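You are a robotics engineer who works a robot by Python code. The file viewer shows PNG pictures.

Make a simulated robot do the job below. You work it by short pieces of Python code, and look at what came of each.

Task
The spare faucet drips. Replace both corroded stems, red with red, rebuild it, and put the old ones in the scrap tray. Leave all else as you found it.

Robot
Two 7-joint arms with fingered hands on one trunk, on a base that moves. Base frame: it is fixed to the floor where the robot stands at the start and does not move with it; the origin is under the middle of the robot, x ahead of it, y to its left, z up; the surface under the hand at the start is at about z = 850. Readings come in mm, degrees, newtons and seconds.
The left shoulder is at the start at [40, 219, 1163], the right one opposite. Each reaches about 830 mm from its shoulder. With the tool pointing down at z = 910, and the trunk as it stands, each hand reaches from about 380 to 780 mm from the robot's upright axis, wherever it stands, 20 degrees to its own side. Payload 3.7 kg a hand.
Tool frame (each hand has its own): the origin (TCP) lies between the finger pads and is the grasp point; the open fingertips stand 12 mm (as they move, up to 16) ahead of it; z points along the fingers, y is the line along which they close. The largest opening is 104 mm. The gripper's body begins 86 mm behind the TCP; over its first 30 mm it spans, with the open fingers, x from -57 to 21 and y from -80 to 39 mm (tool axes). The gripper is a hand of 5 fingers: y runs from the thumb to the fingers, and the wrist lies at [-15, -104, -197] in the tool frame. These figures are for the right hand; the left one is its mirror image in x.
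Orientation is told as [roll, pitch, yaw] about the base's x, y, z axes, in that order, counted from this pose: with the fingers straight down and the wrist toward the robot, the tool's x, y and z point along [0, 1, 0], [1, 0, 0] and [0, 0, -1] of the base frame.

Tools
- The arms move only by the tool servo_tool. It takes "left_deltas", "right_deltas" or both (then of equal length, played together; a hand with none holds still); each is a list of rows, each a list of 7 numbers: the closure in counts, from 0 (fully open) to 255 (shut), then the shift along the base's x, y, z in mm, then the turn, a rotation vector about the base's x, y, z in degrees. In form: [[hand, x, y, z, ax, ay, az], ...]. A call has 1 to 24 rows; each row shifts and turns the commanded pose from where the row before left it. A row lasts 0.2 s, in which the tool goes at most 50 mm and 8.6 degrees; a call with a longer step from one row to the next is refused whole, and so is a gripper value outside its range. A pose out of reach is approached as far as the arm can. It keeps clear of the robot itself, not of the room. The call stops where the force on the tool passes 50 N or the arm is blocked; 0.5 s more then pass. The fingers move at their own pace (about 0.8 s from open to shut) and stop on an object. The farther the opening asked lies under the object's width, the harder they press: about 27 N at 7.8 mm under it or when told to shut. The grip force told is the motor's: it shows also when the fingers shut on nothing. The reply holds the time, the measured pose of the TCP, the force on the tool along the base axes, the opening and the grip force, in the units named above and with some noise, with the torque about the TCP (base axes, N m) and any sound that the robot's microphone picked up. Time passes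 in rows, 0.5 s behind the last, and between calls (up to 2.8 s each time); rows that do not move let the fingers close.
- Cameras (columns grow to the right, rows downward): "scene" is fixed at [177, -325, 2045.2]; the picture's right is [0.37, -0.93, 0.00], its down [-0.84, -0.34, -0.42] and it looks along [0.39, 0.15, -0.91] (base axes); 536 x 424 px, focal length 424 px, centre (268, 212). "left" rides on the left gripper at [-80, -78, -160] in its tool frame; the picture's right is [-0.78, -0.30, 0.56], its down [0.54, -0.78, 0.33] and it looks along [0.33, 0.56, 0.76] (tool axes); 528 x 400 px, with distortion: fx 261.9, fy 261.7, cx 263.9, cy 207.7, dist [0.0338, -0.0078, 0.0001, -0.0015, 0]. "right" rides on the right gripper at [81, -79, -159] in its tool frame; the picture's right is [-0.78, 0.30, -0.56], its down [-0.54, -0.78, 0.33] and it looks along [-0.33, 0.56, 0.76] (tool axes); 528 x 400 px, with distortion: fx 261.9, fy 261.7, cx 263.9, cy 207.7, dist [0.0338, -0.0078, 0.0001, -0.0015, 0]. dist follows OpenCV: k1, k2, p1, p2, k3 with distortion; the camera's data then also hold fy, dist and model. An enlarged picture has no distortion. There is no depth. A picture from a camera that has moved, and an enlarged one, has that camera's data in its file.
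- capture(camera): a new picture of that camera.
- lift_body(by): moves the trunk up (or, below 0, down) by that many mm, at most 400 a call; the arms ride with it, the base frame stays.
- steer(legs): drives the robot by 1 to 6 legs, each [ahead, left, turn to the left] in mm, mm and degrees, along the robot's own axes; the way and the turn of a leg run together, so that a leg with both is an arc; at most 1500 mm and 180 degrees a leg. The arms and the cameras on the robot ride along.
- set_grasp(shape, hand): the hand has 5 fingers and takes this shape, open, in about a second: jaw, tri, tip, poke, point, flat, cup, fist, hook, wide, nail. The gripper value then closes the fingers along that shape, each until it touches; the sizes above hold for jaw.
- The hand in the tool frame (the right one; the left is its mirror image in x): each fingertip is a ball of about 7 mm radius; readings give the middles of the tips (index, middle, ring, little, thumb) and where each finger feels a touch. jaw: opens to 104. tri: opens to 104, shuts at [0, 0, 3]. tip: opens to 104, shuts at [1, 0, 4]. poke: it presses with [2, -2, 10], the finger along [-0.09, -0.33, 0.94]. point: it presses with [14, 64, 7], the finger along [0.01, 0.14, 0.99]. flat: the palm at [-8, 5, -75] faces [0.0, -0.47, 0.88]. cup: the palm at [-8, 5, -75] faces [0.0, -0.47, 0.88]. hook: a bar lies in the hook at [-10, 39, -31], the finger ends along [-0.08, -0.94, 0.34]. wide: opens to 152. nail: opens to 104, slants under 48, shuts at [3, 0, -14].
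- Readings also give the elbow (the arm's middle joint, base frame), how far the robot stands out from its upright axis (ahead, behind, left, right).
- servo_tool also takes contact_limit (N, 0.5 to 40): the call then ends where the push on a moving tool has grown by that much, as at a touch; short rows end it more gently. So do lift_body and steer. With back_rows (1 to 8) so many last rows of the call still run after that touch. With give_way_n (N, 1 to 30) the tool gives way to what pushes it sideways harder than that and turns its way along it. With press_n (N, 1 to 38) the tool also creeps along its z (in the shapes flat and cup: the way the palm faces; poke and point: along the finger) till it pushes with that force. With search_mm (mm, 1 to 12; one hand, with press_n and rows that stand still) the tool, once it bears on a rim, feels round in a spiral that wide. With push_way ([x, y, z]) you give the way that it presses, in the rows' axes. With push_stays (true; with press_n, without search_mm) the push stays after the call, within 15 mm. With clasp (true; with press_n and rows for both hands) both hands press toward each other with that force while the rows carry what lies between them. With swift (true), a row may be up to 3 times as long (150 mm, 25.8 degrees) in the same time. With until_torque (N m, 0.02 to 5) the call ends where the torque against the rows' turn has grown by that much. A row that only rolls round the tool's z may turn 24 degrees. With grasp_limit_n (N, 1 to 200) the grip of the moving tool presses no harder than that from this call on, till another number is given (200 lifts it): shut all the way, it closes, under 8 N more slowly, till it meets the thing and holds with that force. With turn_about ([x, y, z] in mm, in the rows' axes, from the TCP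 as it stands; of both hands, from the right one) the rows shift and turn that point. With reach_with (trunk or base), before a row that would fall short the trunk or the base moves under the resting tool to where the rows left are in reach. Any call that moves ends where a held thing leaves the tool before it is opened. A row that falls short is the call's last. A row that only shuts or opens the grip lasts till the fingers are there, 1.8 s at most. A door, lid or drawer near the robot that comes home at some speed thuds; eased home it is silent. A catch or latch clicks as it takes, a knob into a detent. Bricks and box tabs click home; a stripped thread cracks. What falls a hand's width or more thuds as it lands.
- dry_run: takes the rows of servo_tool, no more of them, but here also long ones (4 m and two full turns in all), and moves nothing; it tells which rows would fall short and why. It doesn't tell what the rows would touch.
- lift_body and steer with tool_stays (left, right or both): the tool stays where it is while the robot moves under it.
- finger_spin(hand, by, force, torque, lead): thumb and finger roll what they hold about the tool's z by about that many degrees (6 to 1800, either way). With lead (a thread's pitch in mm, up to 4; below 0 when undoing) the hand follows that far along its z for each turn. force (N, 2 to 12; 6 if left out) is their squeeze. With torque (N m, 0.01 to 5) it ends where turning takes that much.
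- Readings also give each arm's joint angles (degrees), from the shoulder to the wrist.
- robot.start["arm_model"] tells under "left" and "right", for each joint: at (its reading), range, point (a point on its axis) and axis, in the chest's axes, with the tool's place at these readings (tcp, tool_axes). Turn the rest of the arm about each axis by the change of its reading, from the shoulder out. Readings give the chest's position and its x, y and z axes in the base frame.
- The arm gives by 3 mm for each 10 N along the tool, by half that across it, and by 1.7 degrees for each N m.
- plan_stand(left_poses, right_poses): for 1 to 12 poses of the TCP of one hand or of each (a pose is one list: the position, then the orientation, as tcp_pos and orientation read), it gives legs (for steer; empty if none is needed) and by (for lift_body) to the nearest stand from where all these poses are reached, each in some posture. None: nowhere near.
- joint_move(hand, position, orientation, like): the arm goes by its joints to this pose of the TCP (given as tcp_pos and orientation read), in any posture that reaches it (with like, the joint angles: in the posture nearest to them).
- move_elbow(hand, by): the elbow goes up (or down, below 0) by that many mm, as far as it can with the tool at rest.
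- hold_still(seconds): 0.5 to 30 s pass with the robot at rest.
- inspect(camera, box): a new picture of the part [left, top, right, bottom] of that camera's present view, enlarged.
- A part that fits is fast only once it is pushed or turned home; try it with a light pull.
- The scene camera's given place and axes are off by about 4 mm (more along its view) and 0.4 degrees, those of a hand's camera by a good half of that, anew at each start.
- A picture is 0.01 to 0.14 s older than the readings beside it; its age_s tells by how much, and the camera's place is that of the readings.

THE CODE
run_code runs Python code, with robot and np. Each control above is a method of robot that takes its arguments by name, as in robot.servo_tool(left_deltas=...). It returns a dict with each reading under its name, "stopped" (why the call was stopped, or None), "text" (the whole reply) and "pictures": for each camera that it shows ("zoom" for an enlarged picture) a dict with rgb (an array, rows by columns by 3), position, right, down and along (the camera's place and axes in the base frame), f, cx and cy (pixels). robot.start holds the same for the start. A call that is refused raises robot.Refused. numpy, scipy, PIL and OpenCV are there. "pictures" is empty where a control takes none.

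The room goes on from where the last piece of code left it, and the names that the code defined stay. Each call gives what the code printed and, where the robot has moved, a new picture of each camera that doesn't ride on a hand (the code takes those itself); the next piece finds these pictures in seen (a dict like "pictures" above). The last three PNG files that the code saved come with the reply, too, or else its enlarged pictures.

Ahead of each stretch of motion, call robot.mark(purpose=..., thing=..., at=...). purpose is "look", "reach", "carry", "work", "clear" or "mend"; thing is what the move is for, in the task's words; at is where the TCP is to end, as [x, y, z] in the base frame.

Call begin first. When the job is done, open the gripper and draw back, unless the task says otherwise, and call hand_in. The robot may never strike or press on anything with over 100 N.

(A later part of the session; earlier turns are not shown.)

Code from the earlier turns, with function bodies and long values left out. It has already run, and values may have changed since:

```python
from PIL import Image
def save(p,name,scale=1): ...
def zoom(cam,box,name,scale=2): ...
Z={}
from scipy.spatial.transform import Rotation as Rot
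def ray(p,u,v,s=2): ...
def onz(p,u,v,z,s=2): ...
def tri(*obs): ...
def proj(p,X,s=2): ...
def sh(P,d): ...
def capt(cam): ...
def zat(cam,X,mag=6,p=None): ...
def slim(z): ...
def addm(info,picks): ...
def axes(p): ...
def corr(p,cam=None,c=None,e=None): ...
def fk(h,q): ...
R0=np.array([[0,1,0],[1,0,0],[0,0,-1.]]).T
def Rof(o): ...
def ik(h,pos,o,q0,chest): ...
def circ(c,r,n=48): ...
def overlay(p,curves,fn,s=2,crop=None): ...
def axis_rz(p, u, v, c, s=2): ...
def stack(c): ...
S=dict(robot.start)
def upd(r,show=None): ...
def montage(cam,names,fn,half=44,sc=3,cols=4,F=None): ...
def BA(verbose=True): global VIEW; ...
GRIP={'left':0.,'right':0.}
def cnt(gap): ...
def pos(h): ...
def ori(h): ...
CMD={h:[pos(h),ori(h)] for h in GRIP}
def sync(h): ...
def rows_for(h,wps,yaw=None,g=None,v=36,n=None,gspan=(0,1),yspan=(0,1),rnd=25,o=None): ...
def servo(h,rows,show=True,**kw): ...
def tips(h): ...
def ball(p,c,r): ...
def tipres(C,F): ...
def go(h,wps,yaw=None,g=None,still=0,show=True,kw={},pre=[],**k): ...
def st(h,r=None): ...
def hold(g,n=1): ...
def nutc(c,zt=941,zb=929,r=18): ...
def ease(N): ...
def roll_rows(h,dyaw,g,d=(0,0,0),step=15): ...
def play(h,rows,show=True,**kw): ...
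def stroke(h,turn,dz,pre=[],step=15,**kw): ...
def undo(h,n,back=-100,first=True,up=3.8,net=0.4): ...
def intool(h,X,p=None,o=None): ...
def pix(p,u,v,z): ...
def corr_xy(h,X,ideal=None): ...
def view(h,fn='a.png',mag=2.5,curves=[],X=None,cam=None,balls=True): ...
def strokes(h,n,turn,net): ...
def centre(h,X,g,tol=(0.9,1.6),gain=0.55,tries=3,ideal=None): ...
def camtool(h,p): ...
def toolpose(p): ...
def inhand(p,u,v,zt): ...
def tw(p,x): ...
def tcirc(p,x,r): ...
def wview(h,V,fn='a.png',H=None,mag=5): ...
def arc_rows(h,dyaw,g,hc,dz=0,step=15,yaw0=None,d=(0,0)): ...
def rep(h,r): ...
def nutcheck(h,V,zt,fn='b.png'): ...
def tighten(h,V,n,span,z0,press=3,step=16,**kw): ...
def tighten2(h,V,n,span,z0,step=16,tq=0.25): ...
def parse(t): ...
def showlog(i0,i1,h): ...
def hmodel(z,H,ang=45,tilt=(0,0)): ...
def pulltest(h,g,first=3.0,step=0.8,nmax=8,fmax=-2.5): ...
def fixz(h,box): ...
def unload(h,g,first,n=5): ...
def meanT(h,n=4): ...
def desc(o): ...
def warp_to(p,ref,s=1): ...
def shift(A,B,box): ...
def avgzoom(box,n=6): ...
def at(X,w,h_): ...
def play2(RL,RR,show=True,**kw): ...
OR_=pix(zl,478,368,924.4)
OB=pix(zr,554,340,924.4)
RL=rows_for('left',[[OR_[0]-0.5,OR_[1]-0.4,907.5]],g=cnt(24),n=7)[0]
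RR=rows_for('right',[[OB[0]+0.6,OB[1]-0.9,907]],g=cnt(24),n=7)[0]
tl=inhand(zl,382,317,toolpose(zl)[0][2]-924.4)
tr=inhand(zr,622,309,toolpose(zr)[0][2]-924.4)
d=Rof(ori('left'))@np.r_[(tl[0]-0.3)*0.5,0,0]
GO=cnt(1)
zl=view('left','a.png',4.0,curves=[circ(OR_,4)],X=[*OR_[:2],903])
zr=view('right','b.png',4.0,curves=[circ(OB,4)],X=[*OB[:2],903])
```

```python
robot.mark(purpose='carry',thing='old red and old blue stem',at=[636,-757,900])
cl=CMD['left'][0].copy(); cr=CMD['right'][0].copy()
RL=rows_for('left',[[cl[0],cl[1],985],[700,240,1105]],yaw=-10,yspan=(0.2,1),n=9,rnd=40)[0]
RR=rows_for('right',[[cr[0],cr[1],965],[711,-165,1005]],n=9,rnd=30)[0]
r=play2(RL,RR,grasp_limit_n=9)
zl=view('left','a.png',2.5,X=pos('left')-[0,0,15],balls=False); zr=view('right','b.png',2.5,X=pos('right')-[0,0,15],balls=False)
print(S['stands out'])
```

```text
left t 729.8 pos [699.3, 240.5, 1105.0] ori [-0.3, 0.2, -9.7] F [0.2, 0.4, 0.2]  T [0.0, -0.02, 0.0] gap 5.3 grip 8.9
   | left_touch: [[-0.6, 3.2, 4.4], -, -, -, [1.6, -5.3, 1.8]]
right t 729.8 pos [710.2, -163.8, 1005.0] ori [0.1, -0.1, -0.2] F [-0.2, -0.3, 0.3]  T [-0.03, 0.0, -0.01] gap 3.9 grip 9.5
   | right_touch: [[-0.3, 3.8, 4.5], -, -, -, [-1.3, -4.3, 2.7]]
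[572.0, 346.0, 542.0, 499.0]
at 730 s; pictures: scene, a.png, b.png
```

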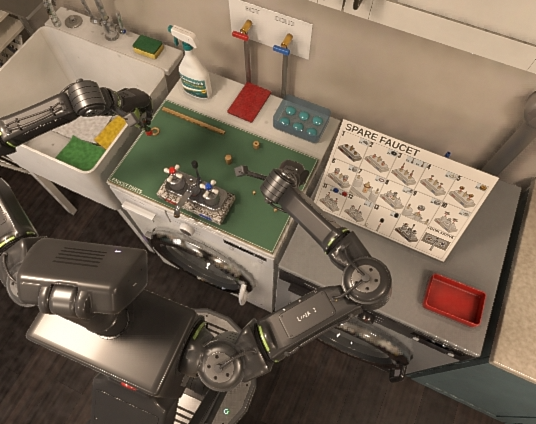

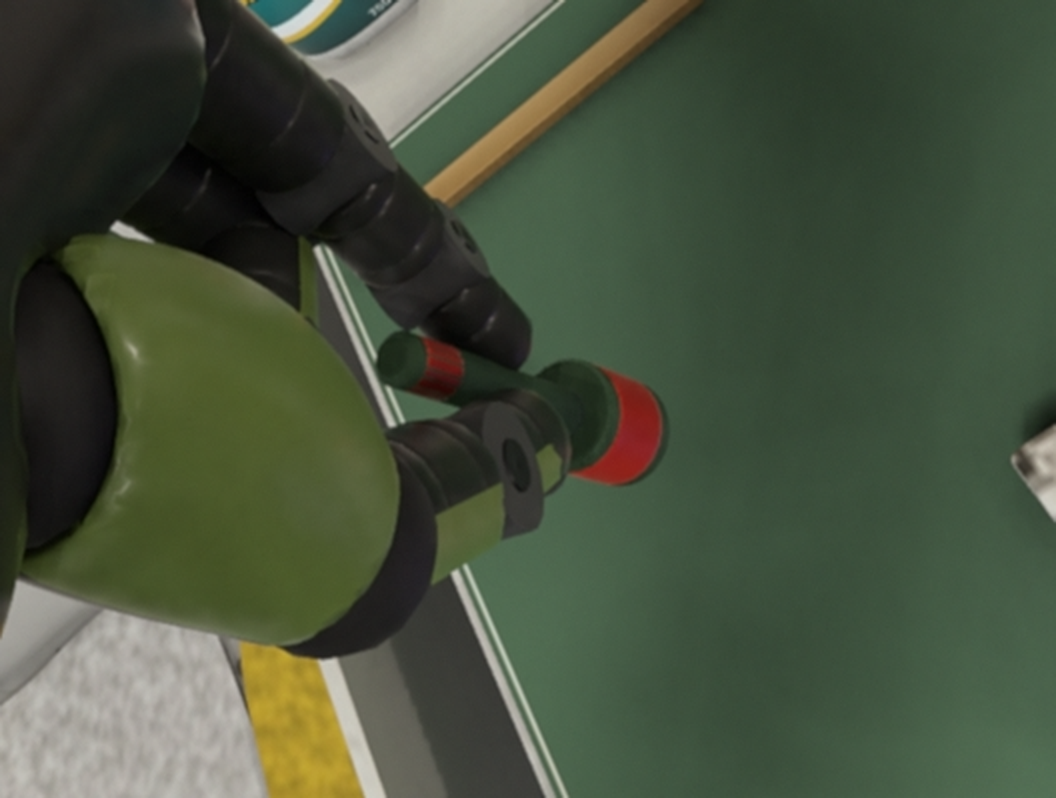

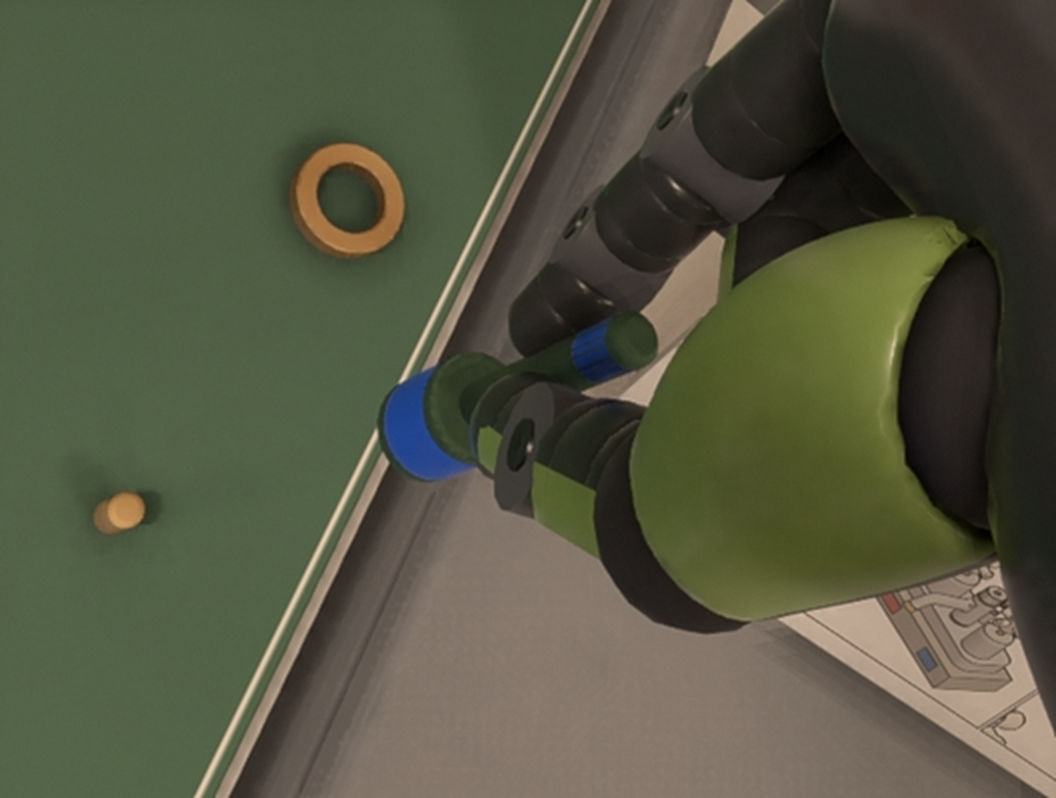

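```python
robot.mark(purpose='carry',thing='old red and old blue stem',at=[640,-710,1005])
r=upd(robot.steer(legs=[[-70,-545,0]])); st('left',r); st('right',r); print(S['robot x, y, heading'],r['stopped'])
for h in('left','right'): sync(h)
zr=view('right','a.png',1.6,X=pos('right')-[0,0,80],balls=False,curves=[np.array([[x,y,883] for x in np.linspace(574,670,15) for y in(-636,-782)]+[[x,y,883] for y in np.linspace(-636,-782,20) for x in(574,670)])])
zl=view('left','b.png',2.5,X=pos('left')-[0,0,15],balls=False)
```

```text
left t 733.7 pos [631.0, -315.0, 1103.3] ori [-0.3, 0.2, -9.2] F [-0.6, 0.1, -0.7]  T [0.01, 0.02, -0.03] gap 5.3 grip 9.1
   | left_touch: [[0.3, 2.8, 4.3], -, -, -, [0.9, -5.8, 2.5]]
right t 733.7 pos [645.0, -719.2, 1005.0] ori [0.0, -0.3, 0.3] F [-0.3, -0.2, 0.2]  T [-0.02, 0.02, -0.01] gap 4.3 grip 9.3
   | right_touch: [[-0.4, 4.5, 3.4], -, -, -, [-0.4, -4.2, 2.9]]
[115.4, -560.4, 0.8] None
at 734 s; pictures: scene, a.png, b.png
```

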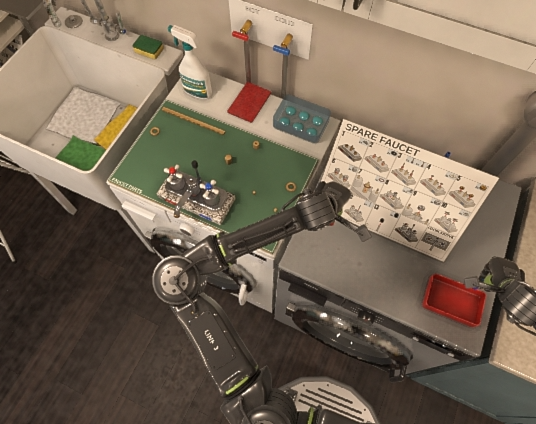

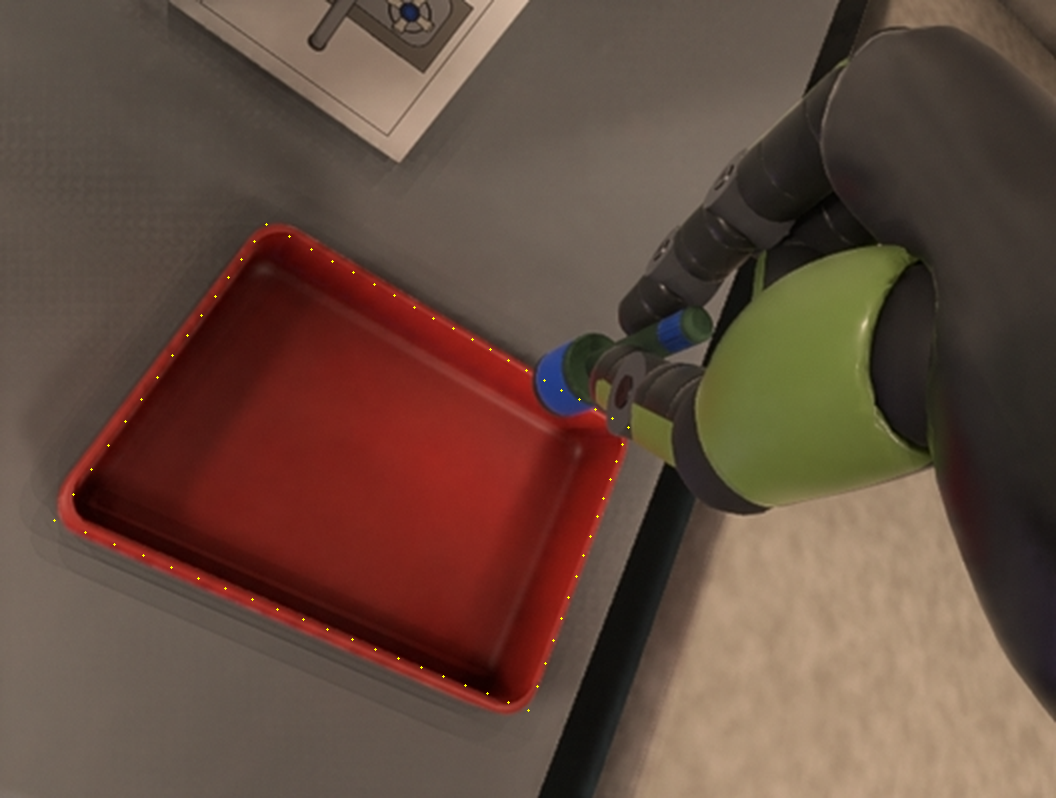

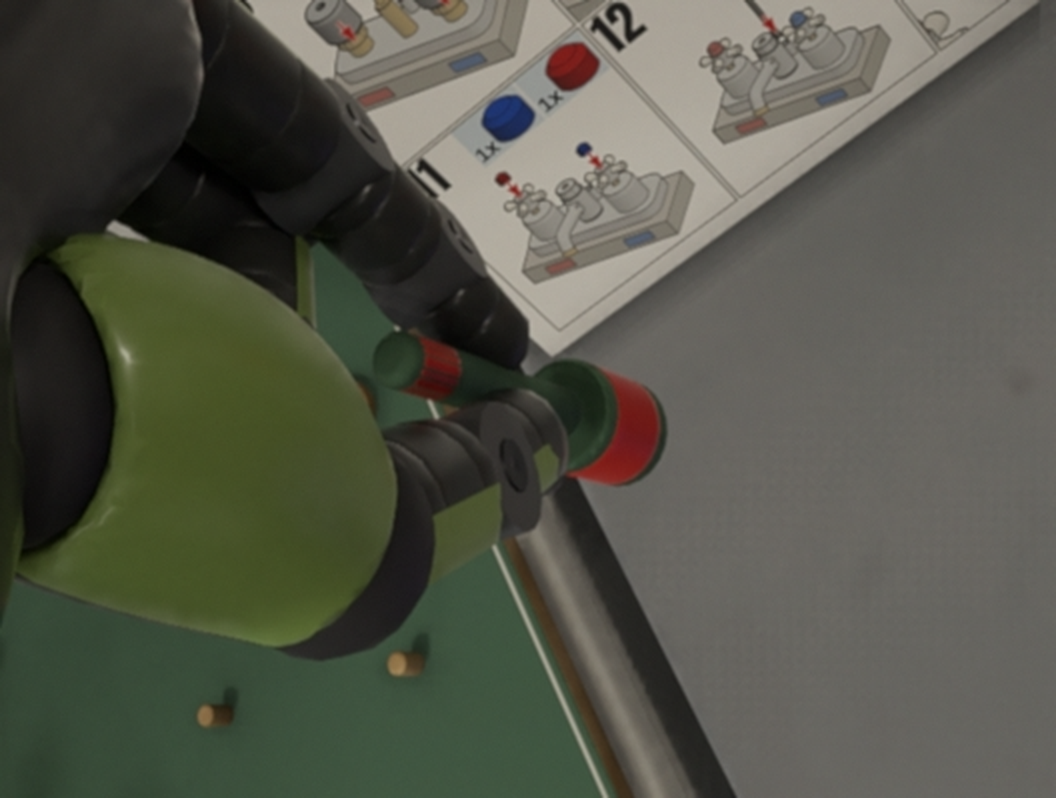

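```python
def layrows(h,dirv,L=40.5,th=62,n=5):
    t=np.radians(np.linspace(0,th,n+1)); lat=9.25-9.25*np.cos(t)+L*np.sin(t); zz=np.minimum(L*np.cos(t)+9.25*np.sin(t),L)-np.linspace(0,2.5,n+1)
    return [[GO,float(dirv[0]*a),float(dirv[1]*a),float(b),0,0,0] for a,b in zip(np.diff(lat),np.diff(zz))]
robot.mark(purpose='carry',thing='old blue stem',at=[636,-716,882])
CMD['right'][1]=ori('right')
r=go('right',[[636,-756,960],[636,-756,908]],rnd=30,show=False)
r=go('right',[[636,-756,888]],n=6,kw=dict(contact_limit=2))
assert r['stopped']
r=play('right',layrows('right',[0,1]),contact_limit=8)
zr=view('right','a.png',2.2,X=pos('right')-[0,15,15],balls=False)
zs=zat('scene',[622,-709,870],6); overlay(zs,[],'b.png')
```

```text
right t 736.7 pos [637.0, -756.9, 896.5] ori [0.0, -0.3, 0.3] F [-0.8, 0.7, 0.6]  T [0.02, 0.0, 0.03] gap 5.8 grip 8.8
   | right_touch: [[-0.5, 3.4, 3.2], -, -, -, [-0.9, -3.3, 3.1]]
   | stopped in row 5 (right hand): the force on the tool changed by as much as was asked; the commanded pose now lies on the row's line, as far along as the tool got
right t 738.9 pos [636.0, -721.3, 889.7] ori [0.0, -0.3, 0.3] F [-0.3, 0.5, -0.4]  T [-0.02, 0.02, 0.01] gap 0.0 grip 9.2
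   | stopped in row 5 (right hand): the held thing left the tool; the commanded pose is now the measured one
STOP stopped in row 5 (right hand): the held thing left the tool; the commanded pose is now the measured one
at 739 s; pictures: scene, a.png, b.png
```

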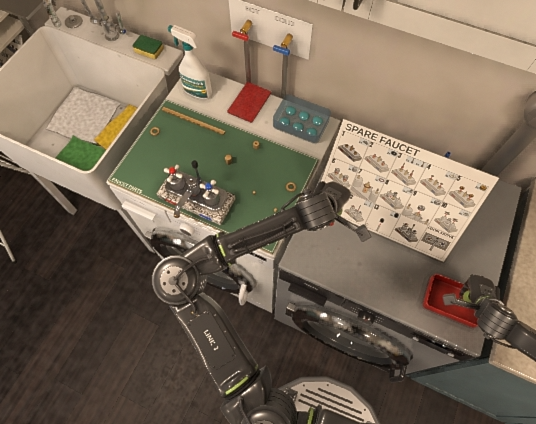

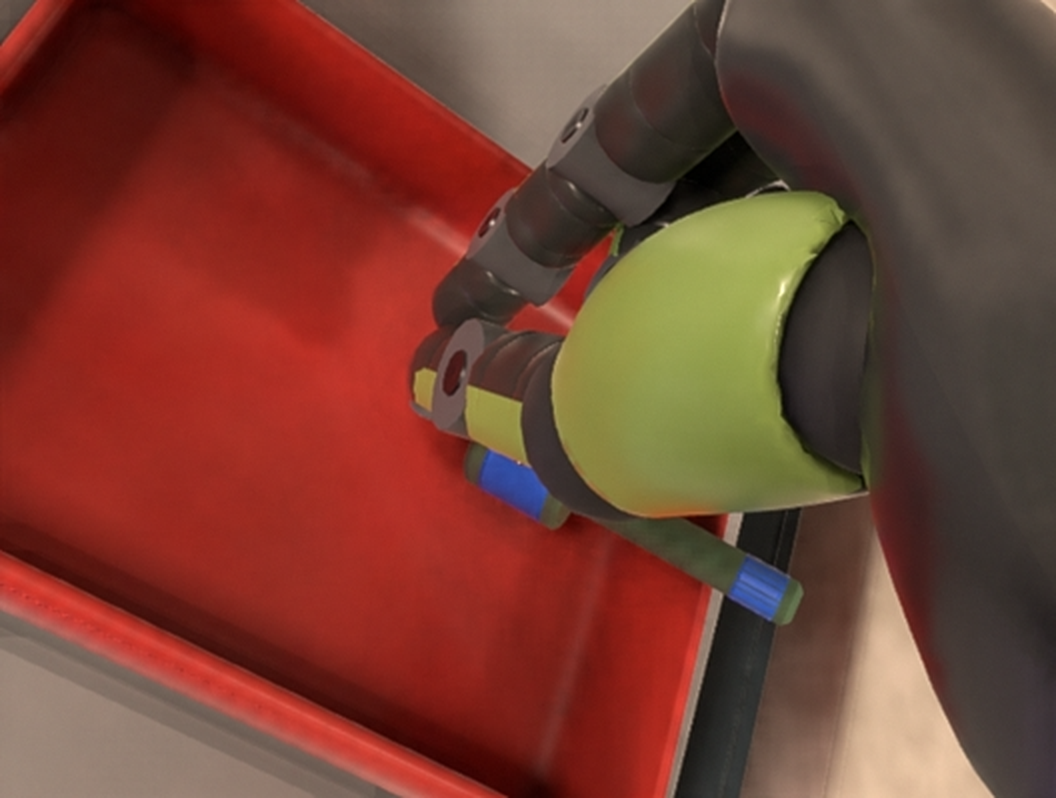

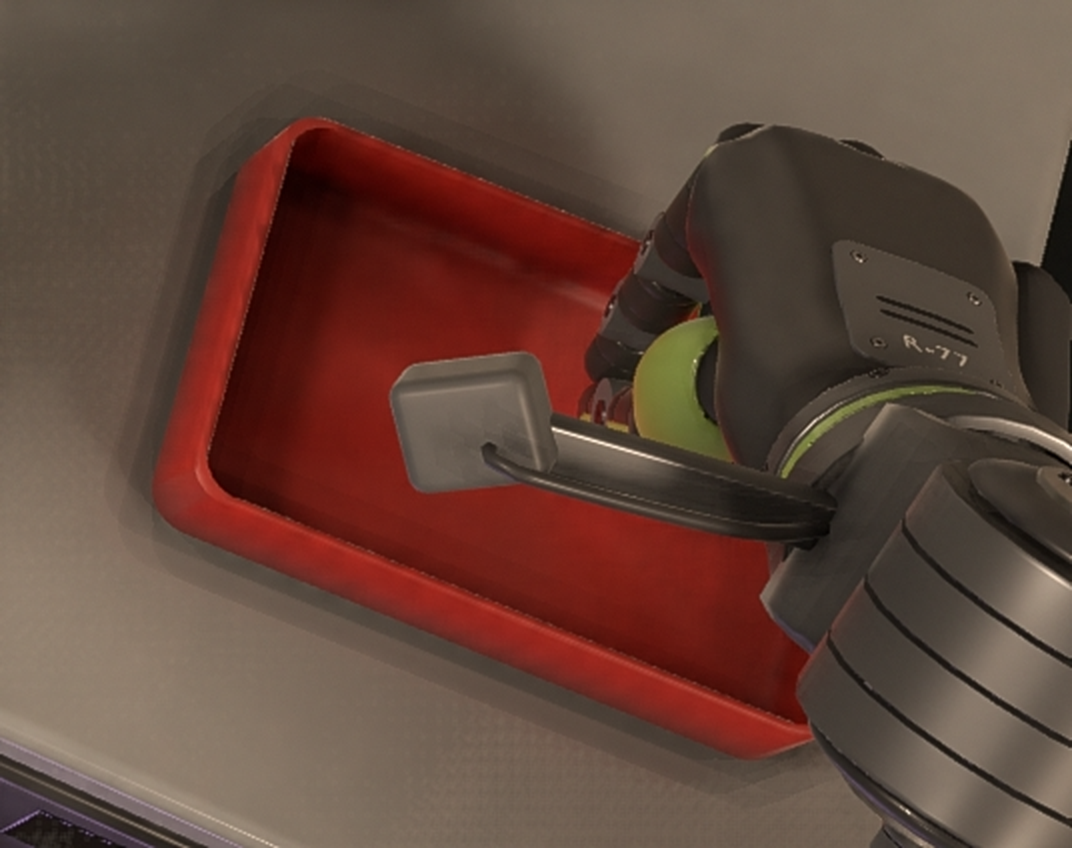

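```python
zr=view('right','a.png',2.5,X=[625,-765,870],balls=False)
zl=zat('left',[622,-760,870],6)
if zl is not None: overlay(zl,[],'b.png')
print(toolpose(zr)[0],S['right_fingertips'])
```

```text
[ 636.6 -721.   889.7] [[0.5, 5.8, 3.7], [-9.0, -4.2, -48.2], [-25.6, -6.7, -55.2], [-35.8, -8.2, -62.0], [0.0, -6.7, 5.5]]
at 739 s; pictures: a.png
```

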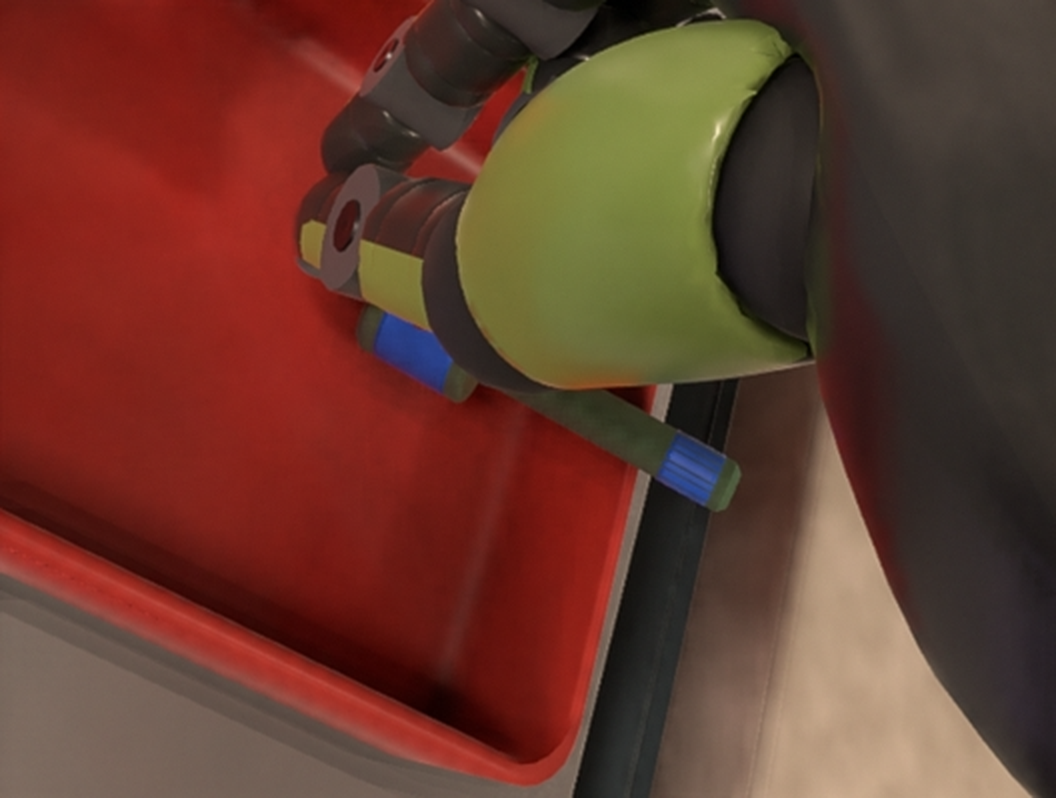

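```python
for zb_ in (858,860,862):
    Bc=pix(zr,368,324,zb_)
    zs_=np.linspace(870,915,451); Ts=np.array([pix(zr,731,487,z_) for z_ in zs_]); L_=np.linalg.norm(Ts-Bc,axis=1)
    i=np.where(np.diff(np.sign(L_-62.4))!=0)[0]; print(zb_,Bc,[Ts[j] for j in i],L_.min(),Ts[L_.argmin()])
print('rim',pix(zr,640,470,883),pix(zr,590,700,883),'floor edge',pix(zr,510,440,853),pix(zr,455,670,853))
```

```text
858 [ 627. -744.  858.] [] 62.494634864192314 [ 617.2 -790.5  898.6]
860 [ 626.3 -743.   860. ] [array([ 619. , -794.6,  894.4]), array([ 614.2, -783.5,  905.9])] 61.84513516253709 [ 616.6 -789.   900.2]
862 [ 625.5 -742.   862. ] [array([ 619.4, -795.6,  893.3]), array([ 612.5, -779.5,  910.1])] 61.195652120126404 [ 615.9 -787.5  901.8]
rim [ 618.5 -785.9  883. ] [ 584.7 -785.2  883. ] floor edge [ 623.1 -781.   853. ] [ 585.5 -781.9  853. ]
at 739 s; pictures: none, as the robot has not moved
```

```python
robot.mark(purpose='mend',thing='old blue stem',at=[625.3,-749.5,869.5])
sync('right')
r=go('right',[[625.0,-749.5,889],[625.0,-749.5,869.5]],yaw=-8,g=cnt(29),gspan=(0,0.3),yspan=(0,0.6),rnd=8,n=6,kw=dict(contact_limit=3))
Bc=np.array([626.3,-743,860.]); dS=np.array([-0.13,-0.80,0.585])
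zr=view('right','a.png',3,X=[625,-755,868],curves=[np.array([Bc+dS*s for s in np.linspace(0,62,32)])])
print(intool('right',Bc+dS*9))
```

```text
right t 741.4 pos [624.9, -748.5, 867.7] ori [0.1, 0.0, -7.8] F [0.3, 0.5, -0.2]  T [0.01, 0.02, 0.01] gap 28.5 grip 0.0
   err [-0.1  1.  -1.8] [0.1 0.  0.2]
[-1.7  0.5  2.4]
at 741 s; pictures: scene, a.png
```

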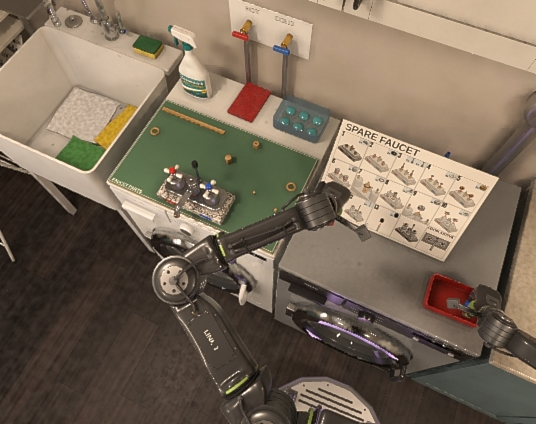

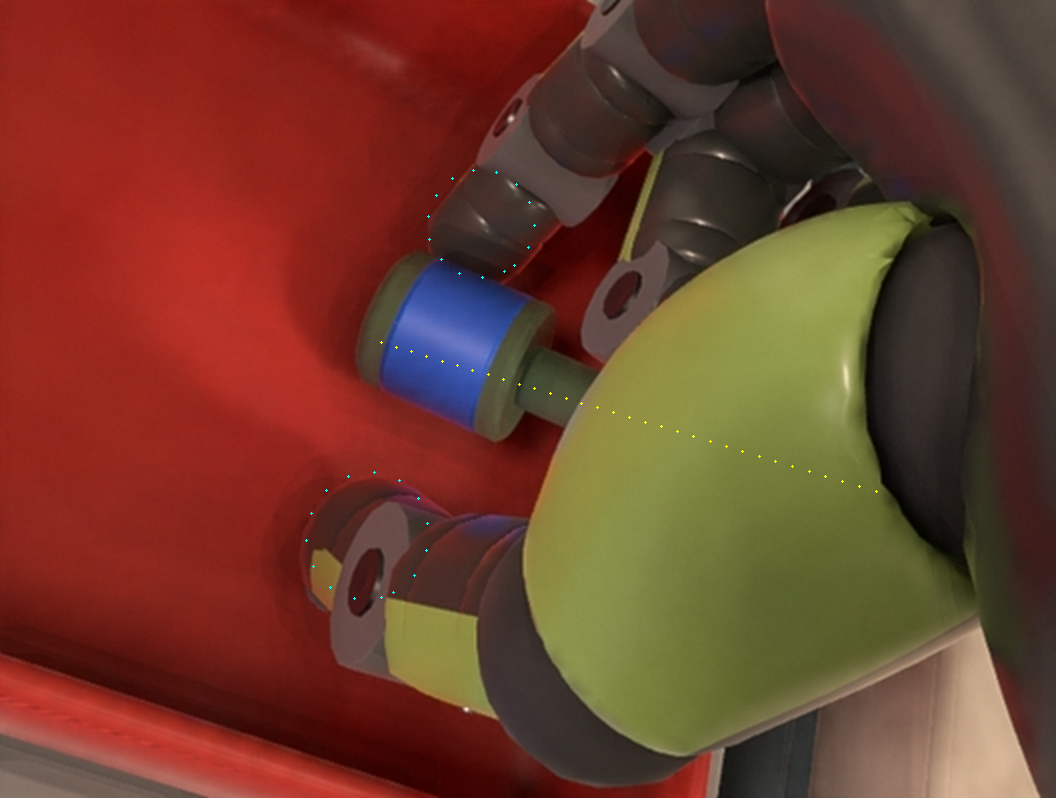

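```python
GB=cnt(9)
r=play('right',[[cnt(22),0.8,-0.6,0.5,0,0,0]]+hold(GB),grasp_limit_n=6)
assert 12<S['right_finger_gap']<21
c=CMD['right'][0].copy()
r=go('right',[[c[0]+2,c[1]+36,c[2]+1.5]],n=5,kw=dict(contact_limit=4))
zr=view('right','a.png',2.2,X=[625,-735,868],balls=False)
```

```text
right t 742.8 pos [625.4, -749.0, 868.8] ori [0.1, 0.0, -7.8] F [0.6, -0.1, 0.2]  T [0.0, 0.02, -0.01] gap 14.4 grip 6.4
   | right_touch: [[1.3, 9.1, 3.2], -, -, -, [-1.2, -9.3, 3.1]]
right t 744.9 pos [628.0, -714.0, 872.3] ori [0.1, 0.0, -7.8] F [0.2, 0.8, 0.1]  T [0.02, -0.04, -0.01] gap 13.8 grip 6.1
   | right_touch: [[1.3, 9.3, 4.3], -, -, -, [-0.9, -8.9, 2.9]]
   err [0.2 0.1 0.8] [0.1 0.  0.2]
at 745 s; pictures: scene, a.png
```

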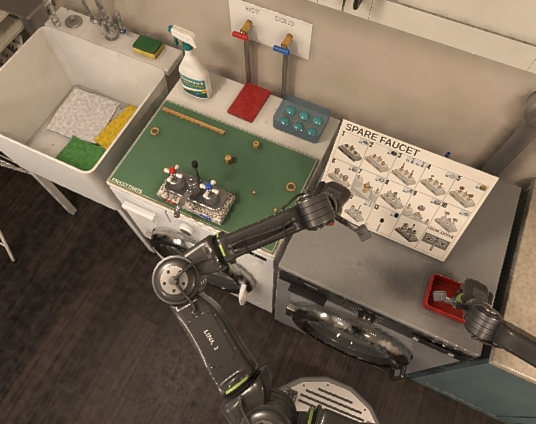

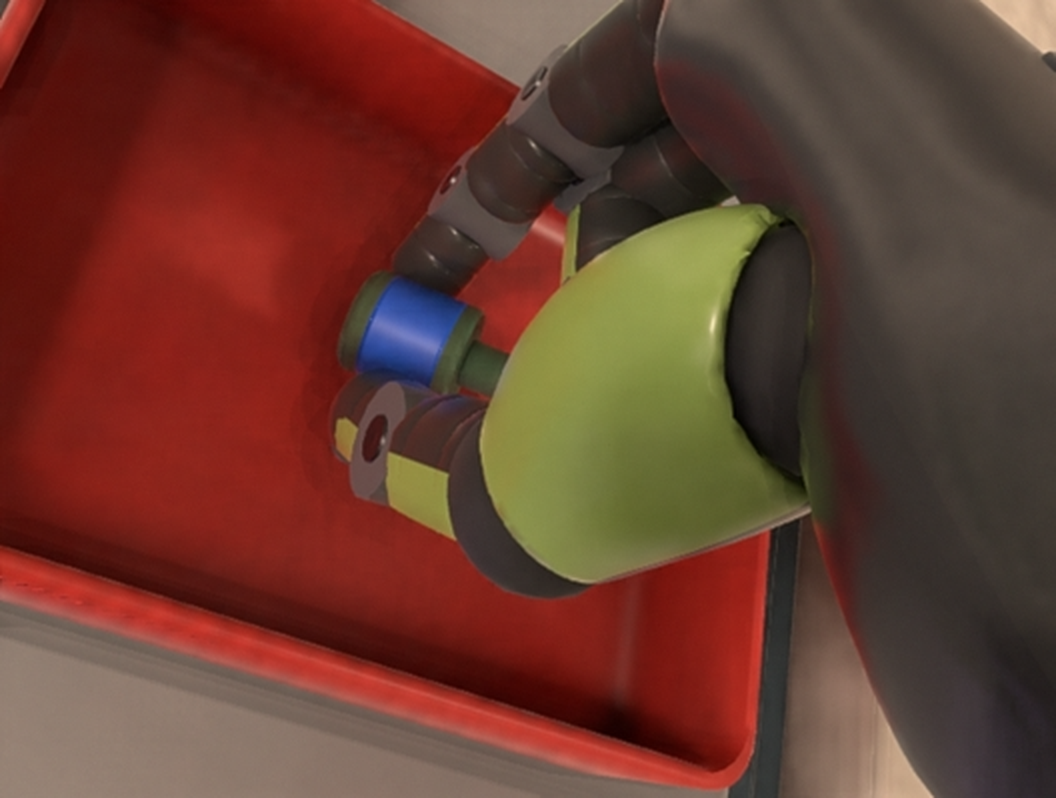

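```python
c=CMD['right'][0].copy()
r=play('right',[[GB,0,0,-2,0,0,0],[GB,0,0,-2,0,0,0],[cnt(27),0,0,0,0,0,0]],show=False)
robot.mark(purpose='clear',thing='old blue stem',at=[560,-860,1060])
r=go('right',[[c[0],c[1],950],[560,-860,1060]],yaw=0,g=cnt(60),gspan=(0.35,0.9),yspan=(0.3,1),rnd=35)
zs=zat('scene',[622,-709,870],6); overlay(zs,[],'a.png')
# plan for the red one
o=[-35,0,-5]; print(Rof(o)@[0,0,1])
for tg,oo in(([607,-696,894],o),([607,-696,1000],[0,0,-5])):
    q_,e,m,el=ik('left',np.array(tg,float),oo,np.array(S['left_joint angles']),np.array(S['chest position'])); print(q_.round(0),round(e,1),round(m),el.round(0))
```

```text
right t 749.0 pos [559.7, -857.4, 1060.1] ori [0.0, 0.0, 0.0] F [-0.5, 0.3, -0.1]  T [0.02, -0.01, 0.01] gap 59.3 grip 0.2
   err [-0.3  2.6  0.1] [0. 0. 0.]
[-0.  -0.6 -0.8]
[ 65.  15. -81.  97.  34. -56.  95.] 0.0 38 [ 439. -279. 1033.]
[102.  -4. -97.  84.  66. -79.  87.] 0.0 19 [ 464. -383. 1225.]
at 749 s; pictures: scene, a.png
```

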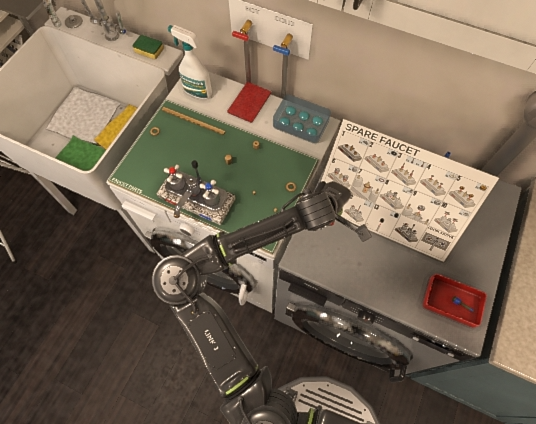

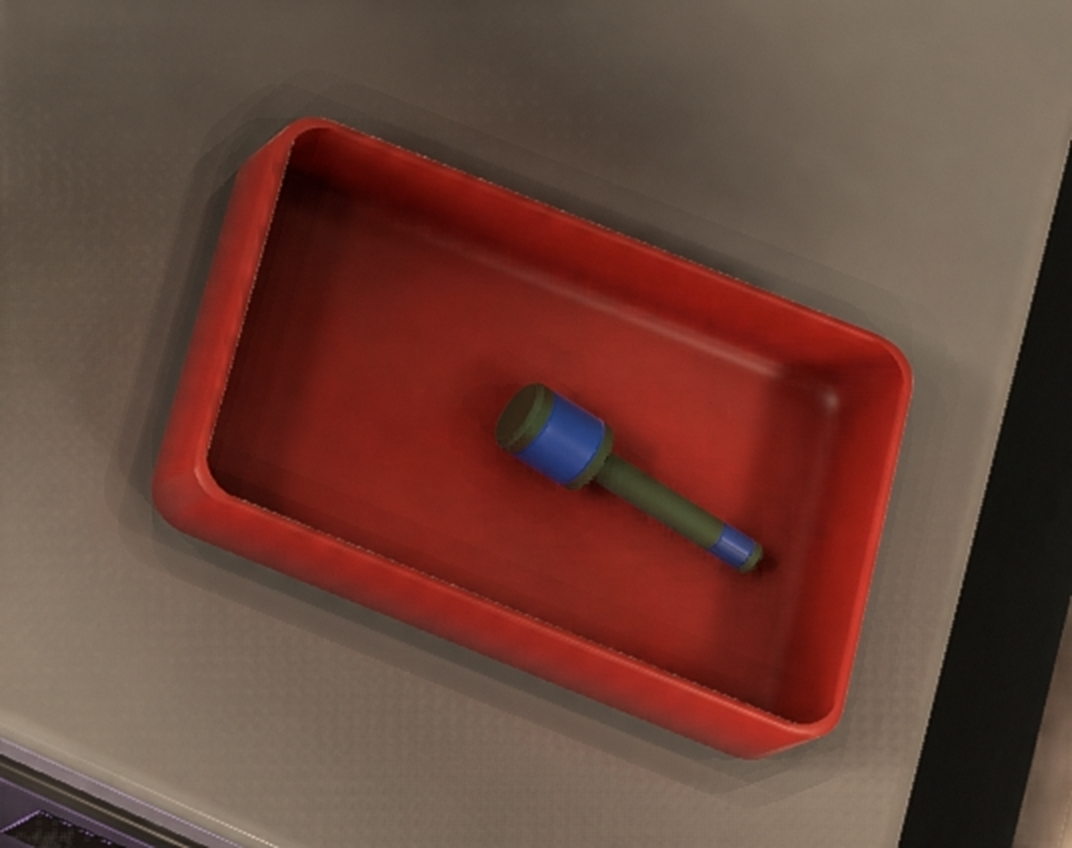

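```python
robot.mark(purpose='carry',thing='old red stem',at=[605,-692,894])
sync('left'); keep=[CMD['left'][0].copy(),CMD['left'][1].copy()]
R1,p1,o1,_=rows_for('left',[[606,-620,1030],[605,-674,995]],yaw=-5,v=42,rnd=40)
CMD['left']=[p1,o1]
R2=rows_for('left',[[605,-691,906]],o=[-35,0,-5],n=7)[0]
CMD['left']=keep
print(len(R1),len(R2),robot.dry_run(left_deltas=R1+R2)['text'])
r=play('left',R1+R2)
zl=view('left','a.png',2.2,X=pos('left')+[0,-15,-20],balls=False)
zs=zat('scene',[622,-709,870],6); overlay(zs,[],'b.png')
```

```text
10 7 every row is in reach
left fingertips at the last pose, as now bent (base frame): [[612.0, -693.0, 903.0], [606.0, -648.0, 949.0], [606.0, -631.0, 946.0], [606.0, -618.0, 943.0], [595.0, -690.0, 903.0]]
left t 753.5 pos [606.1, -688.6, 905.5] ori [-34.8, -0.3, -5.0] F [0.1, 0.7, -0.5]  T [-0.01, 0.03, 0.0] gap 4.7 grip 9.0
   | left_touch: [[0.4, 4.1, 5.0], -, -, -, [1.2, -3.7, 2.9]]
at 754 s; pictures: scene, a.png, b.png
```

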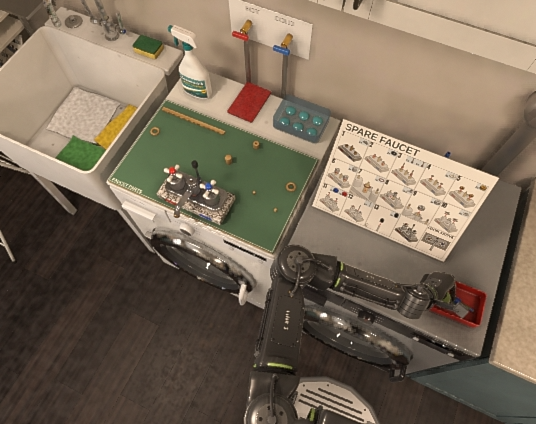

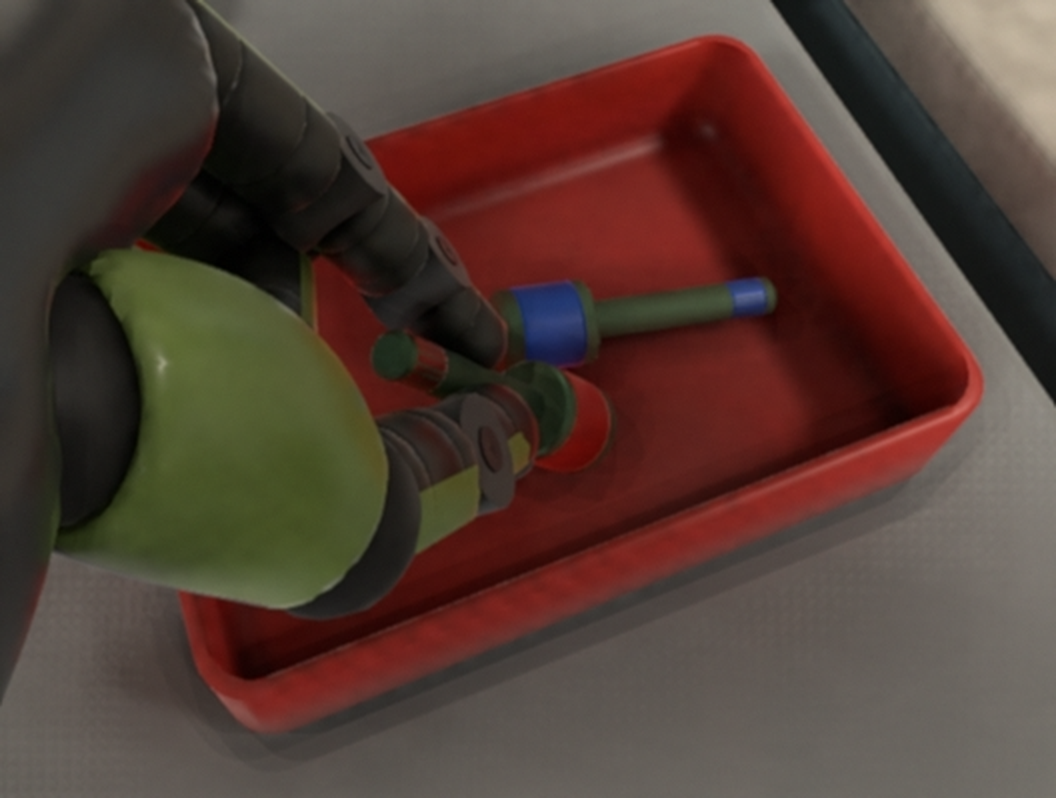

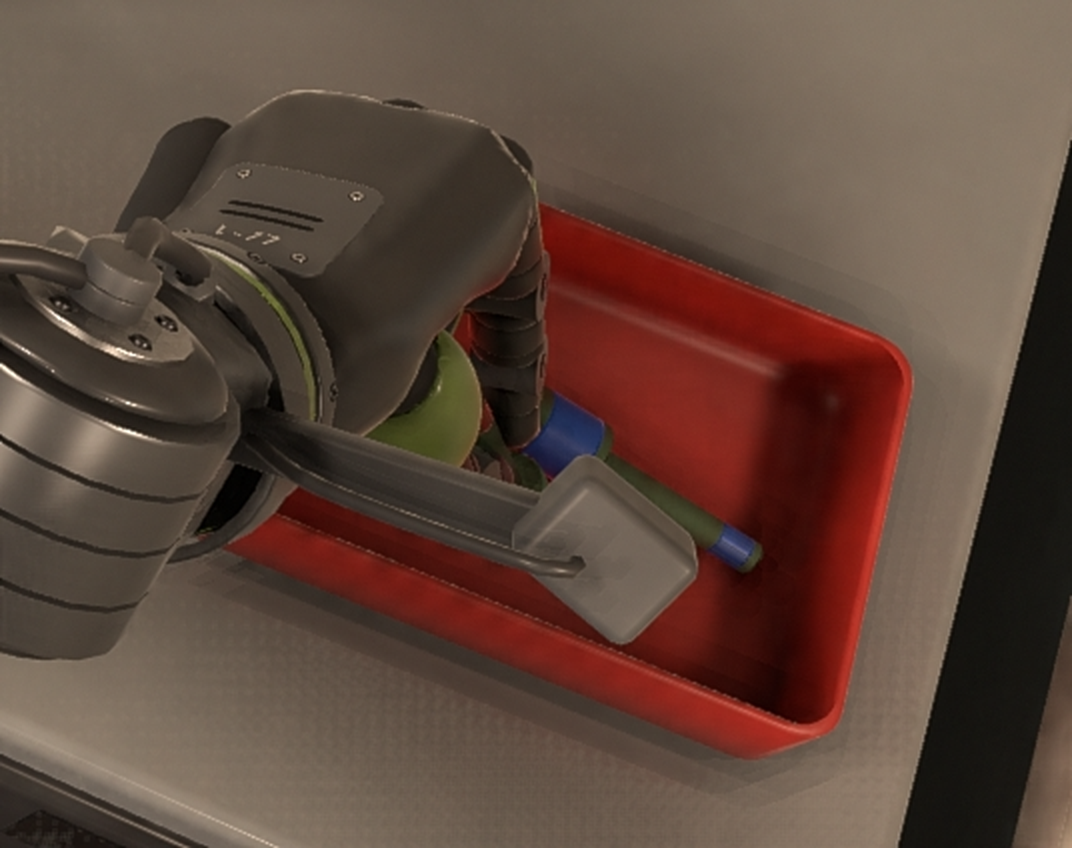

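```python
r=play('left',[[GO,-0.3,-2,-3,0,0,0],[GO,0,-2,-3.5,0,0,0],[GO,0,0,-3,0,0,0],[GO,0,0,-2,0,0,0]],contact_limit=2)
robot.mark(purpose='clear',thing='old red stem',at=[560,-480,1050])
r=play('left',hold(cnt(22)))
zl=view('left','a.png',2.2,X=pos('left')+[0,-15,-20],balls=False)
```

```text
left t 754.6 pos [604.6, -693.1, 895.2] ori [-34.7, -0.3, -5.0] F [0.3, 0.4, -0.5]  T [0.0, -0.01, 0.0] gap 5.2 grip 8.7
   | left_touch: [[-0.7, 3.8, 4.0], -, -, -, [1.0, -4.4, 3.6]]
left t 755.9 pos [604.6, -693.1, 895.6] ori [-34.8, -0.3, -5.0] F [-0.1, -0.2, 0.3] ('mean', [0.01, -0.1, -0.09]) T [0.02, 0.0, -0.01] gap 24.8 grip 0.1
at 756 s; pictures: scene, a.png
```

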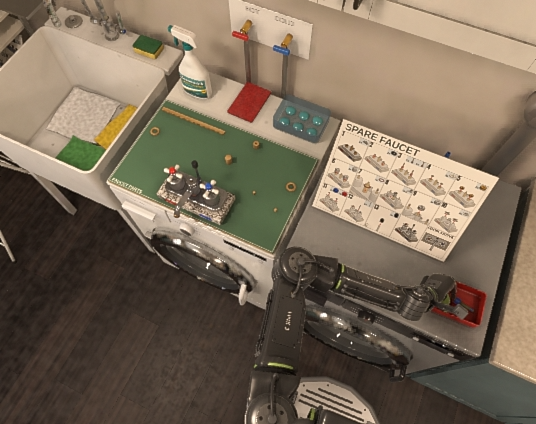

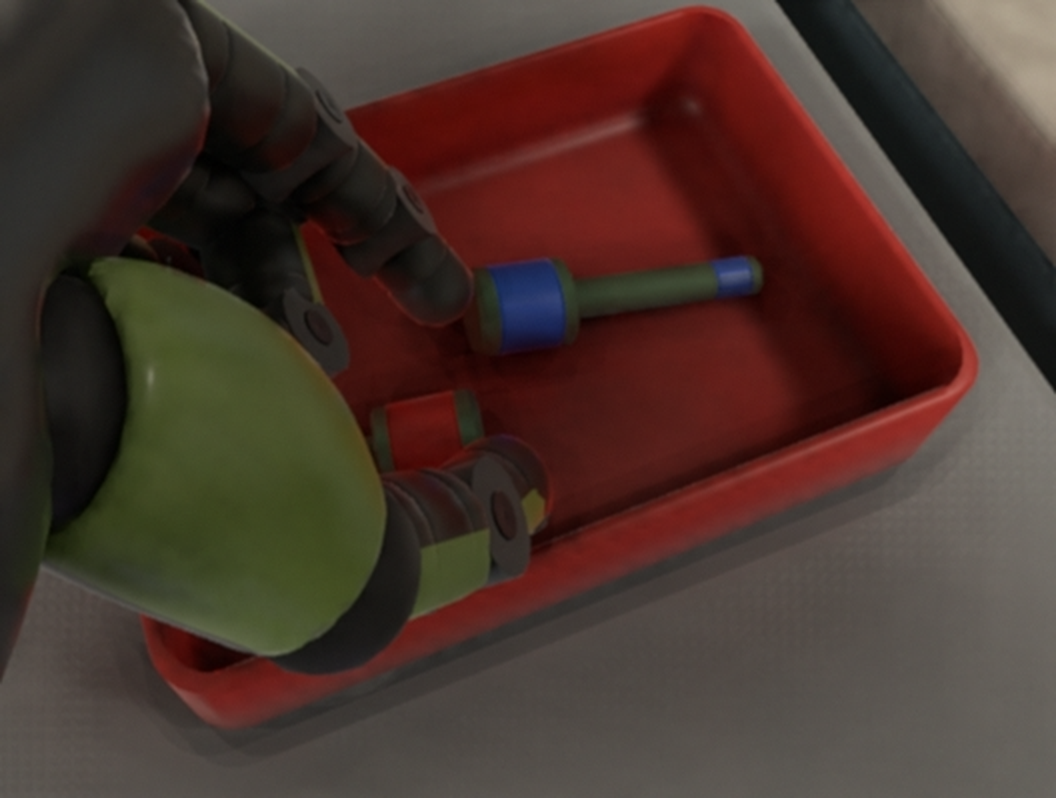

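```python
robot.mark(purpose='clear',thing='old red stem',at=[540,-450,1070])
c=CMD['left'][0].copy()
RL=rows_for('left',[[c[0],c[1]+30,c[2]+65],[540,-450,1070]],o=[0,0,0],g=0.,gspan=(0.25,0.9),yspan=(0.1,0.95),rnd=35,v=40)[0]
RR=[[float(g),0,0,0,0,0,0] for g in np.linspace(GRIP['right'],0,len(RL))]
r=play2(RL,RR)
zs=zat('scene',[622,-709,870],6); overlay(zs,[],'a.png')
zs=zat('scene',[643,100,960],6); overlay(zs,[],'b.png')
p=capt('scene'); A=robot.start['pictures']['scene']['rgb'].astype(np.uint8); B=p['rgb'].astype(np.uint8)
Image.fromarray(np.hstack([A,B])).resize((1608,636),Image.LANCZOS).save('c.png')
B=warp_to(zs,zs,2); A=warp_to(Z['Sf'],zs,2)
for n,bx in dict(cap=(262,232,345,325),barm=(668,520,745,605),barm2=(765,385,825,425),knob=(520,150,620,255),slab=(130,520,330,660),spout=(315,740,410,825)).items(): print(n,shift(A,B,bx))
```

```text
left t 758.8 pos [540.9, -450.2, 1071.4] ori [-0.1, -0.3, 0.2] F [0.4, -0.1, 0.0]  T [-0.01, -0.02, 0.02] gap 96.8 grip 0.0
right t 758.8 pos [560.0, -858.5, 1060.8] ori [0.0, 0.0, 0.0] F [0.2, 0.5, -0.2]  T [0.01, 0.0, 0.01] gap 102.5 grip 0.1
cap (np.float64(1.48), np.float64(-2.36), 0.97)
barm (np.float64(-1.69), np.float64(0.35), 0.99)
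barm2 (np.float64(-4.67), np.float64(-0.92), 1.0)
knob (np.float64(-0.03), np.float64(0.08), 1.0)
slab (np.float64(0.05), np.float64(-0.08), 0.99)
spout (np.float64(1.11), np.float64(-0.56), 0.97)
at 760 s; pictures: scene, a.png, b.png, c.png
```

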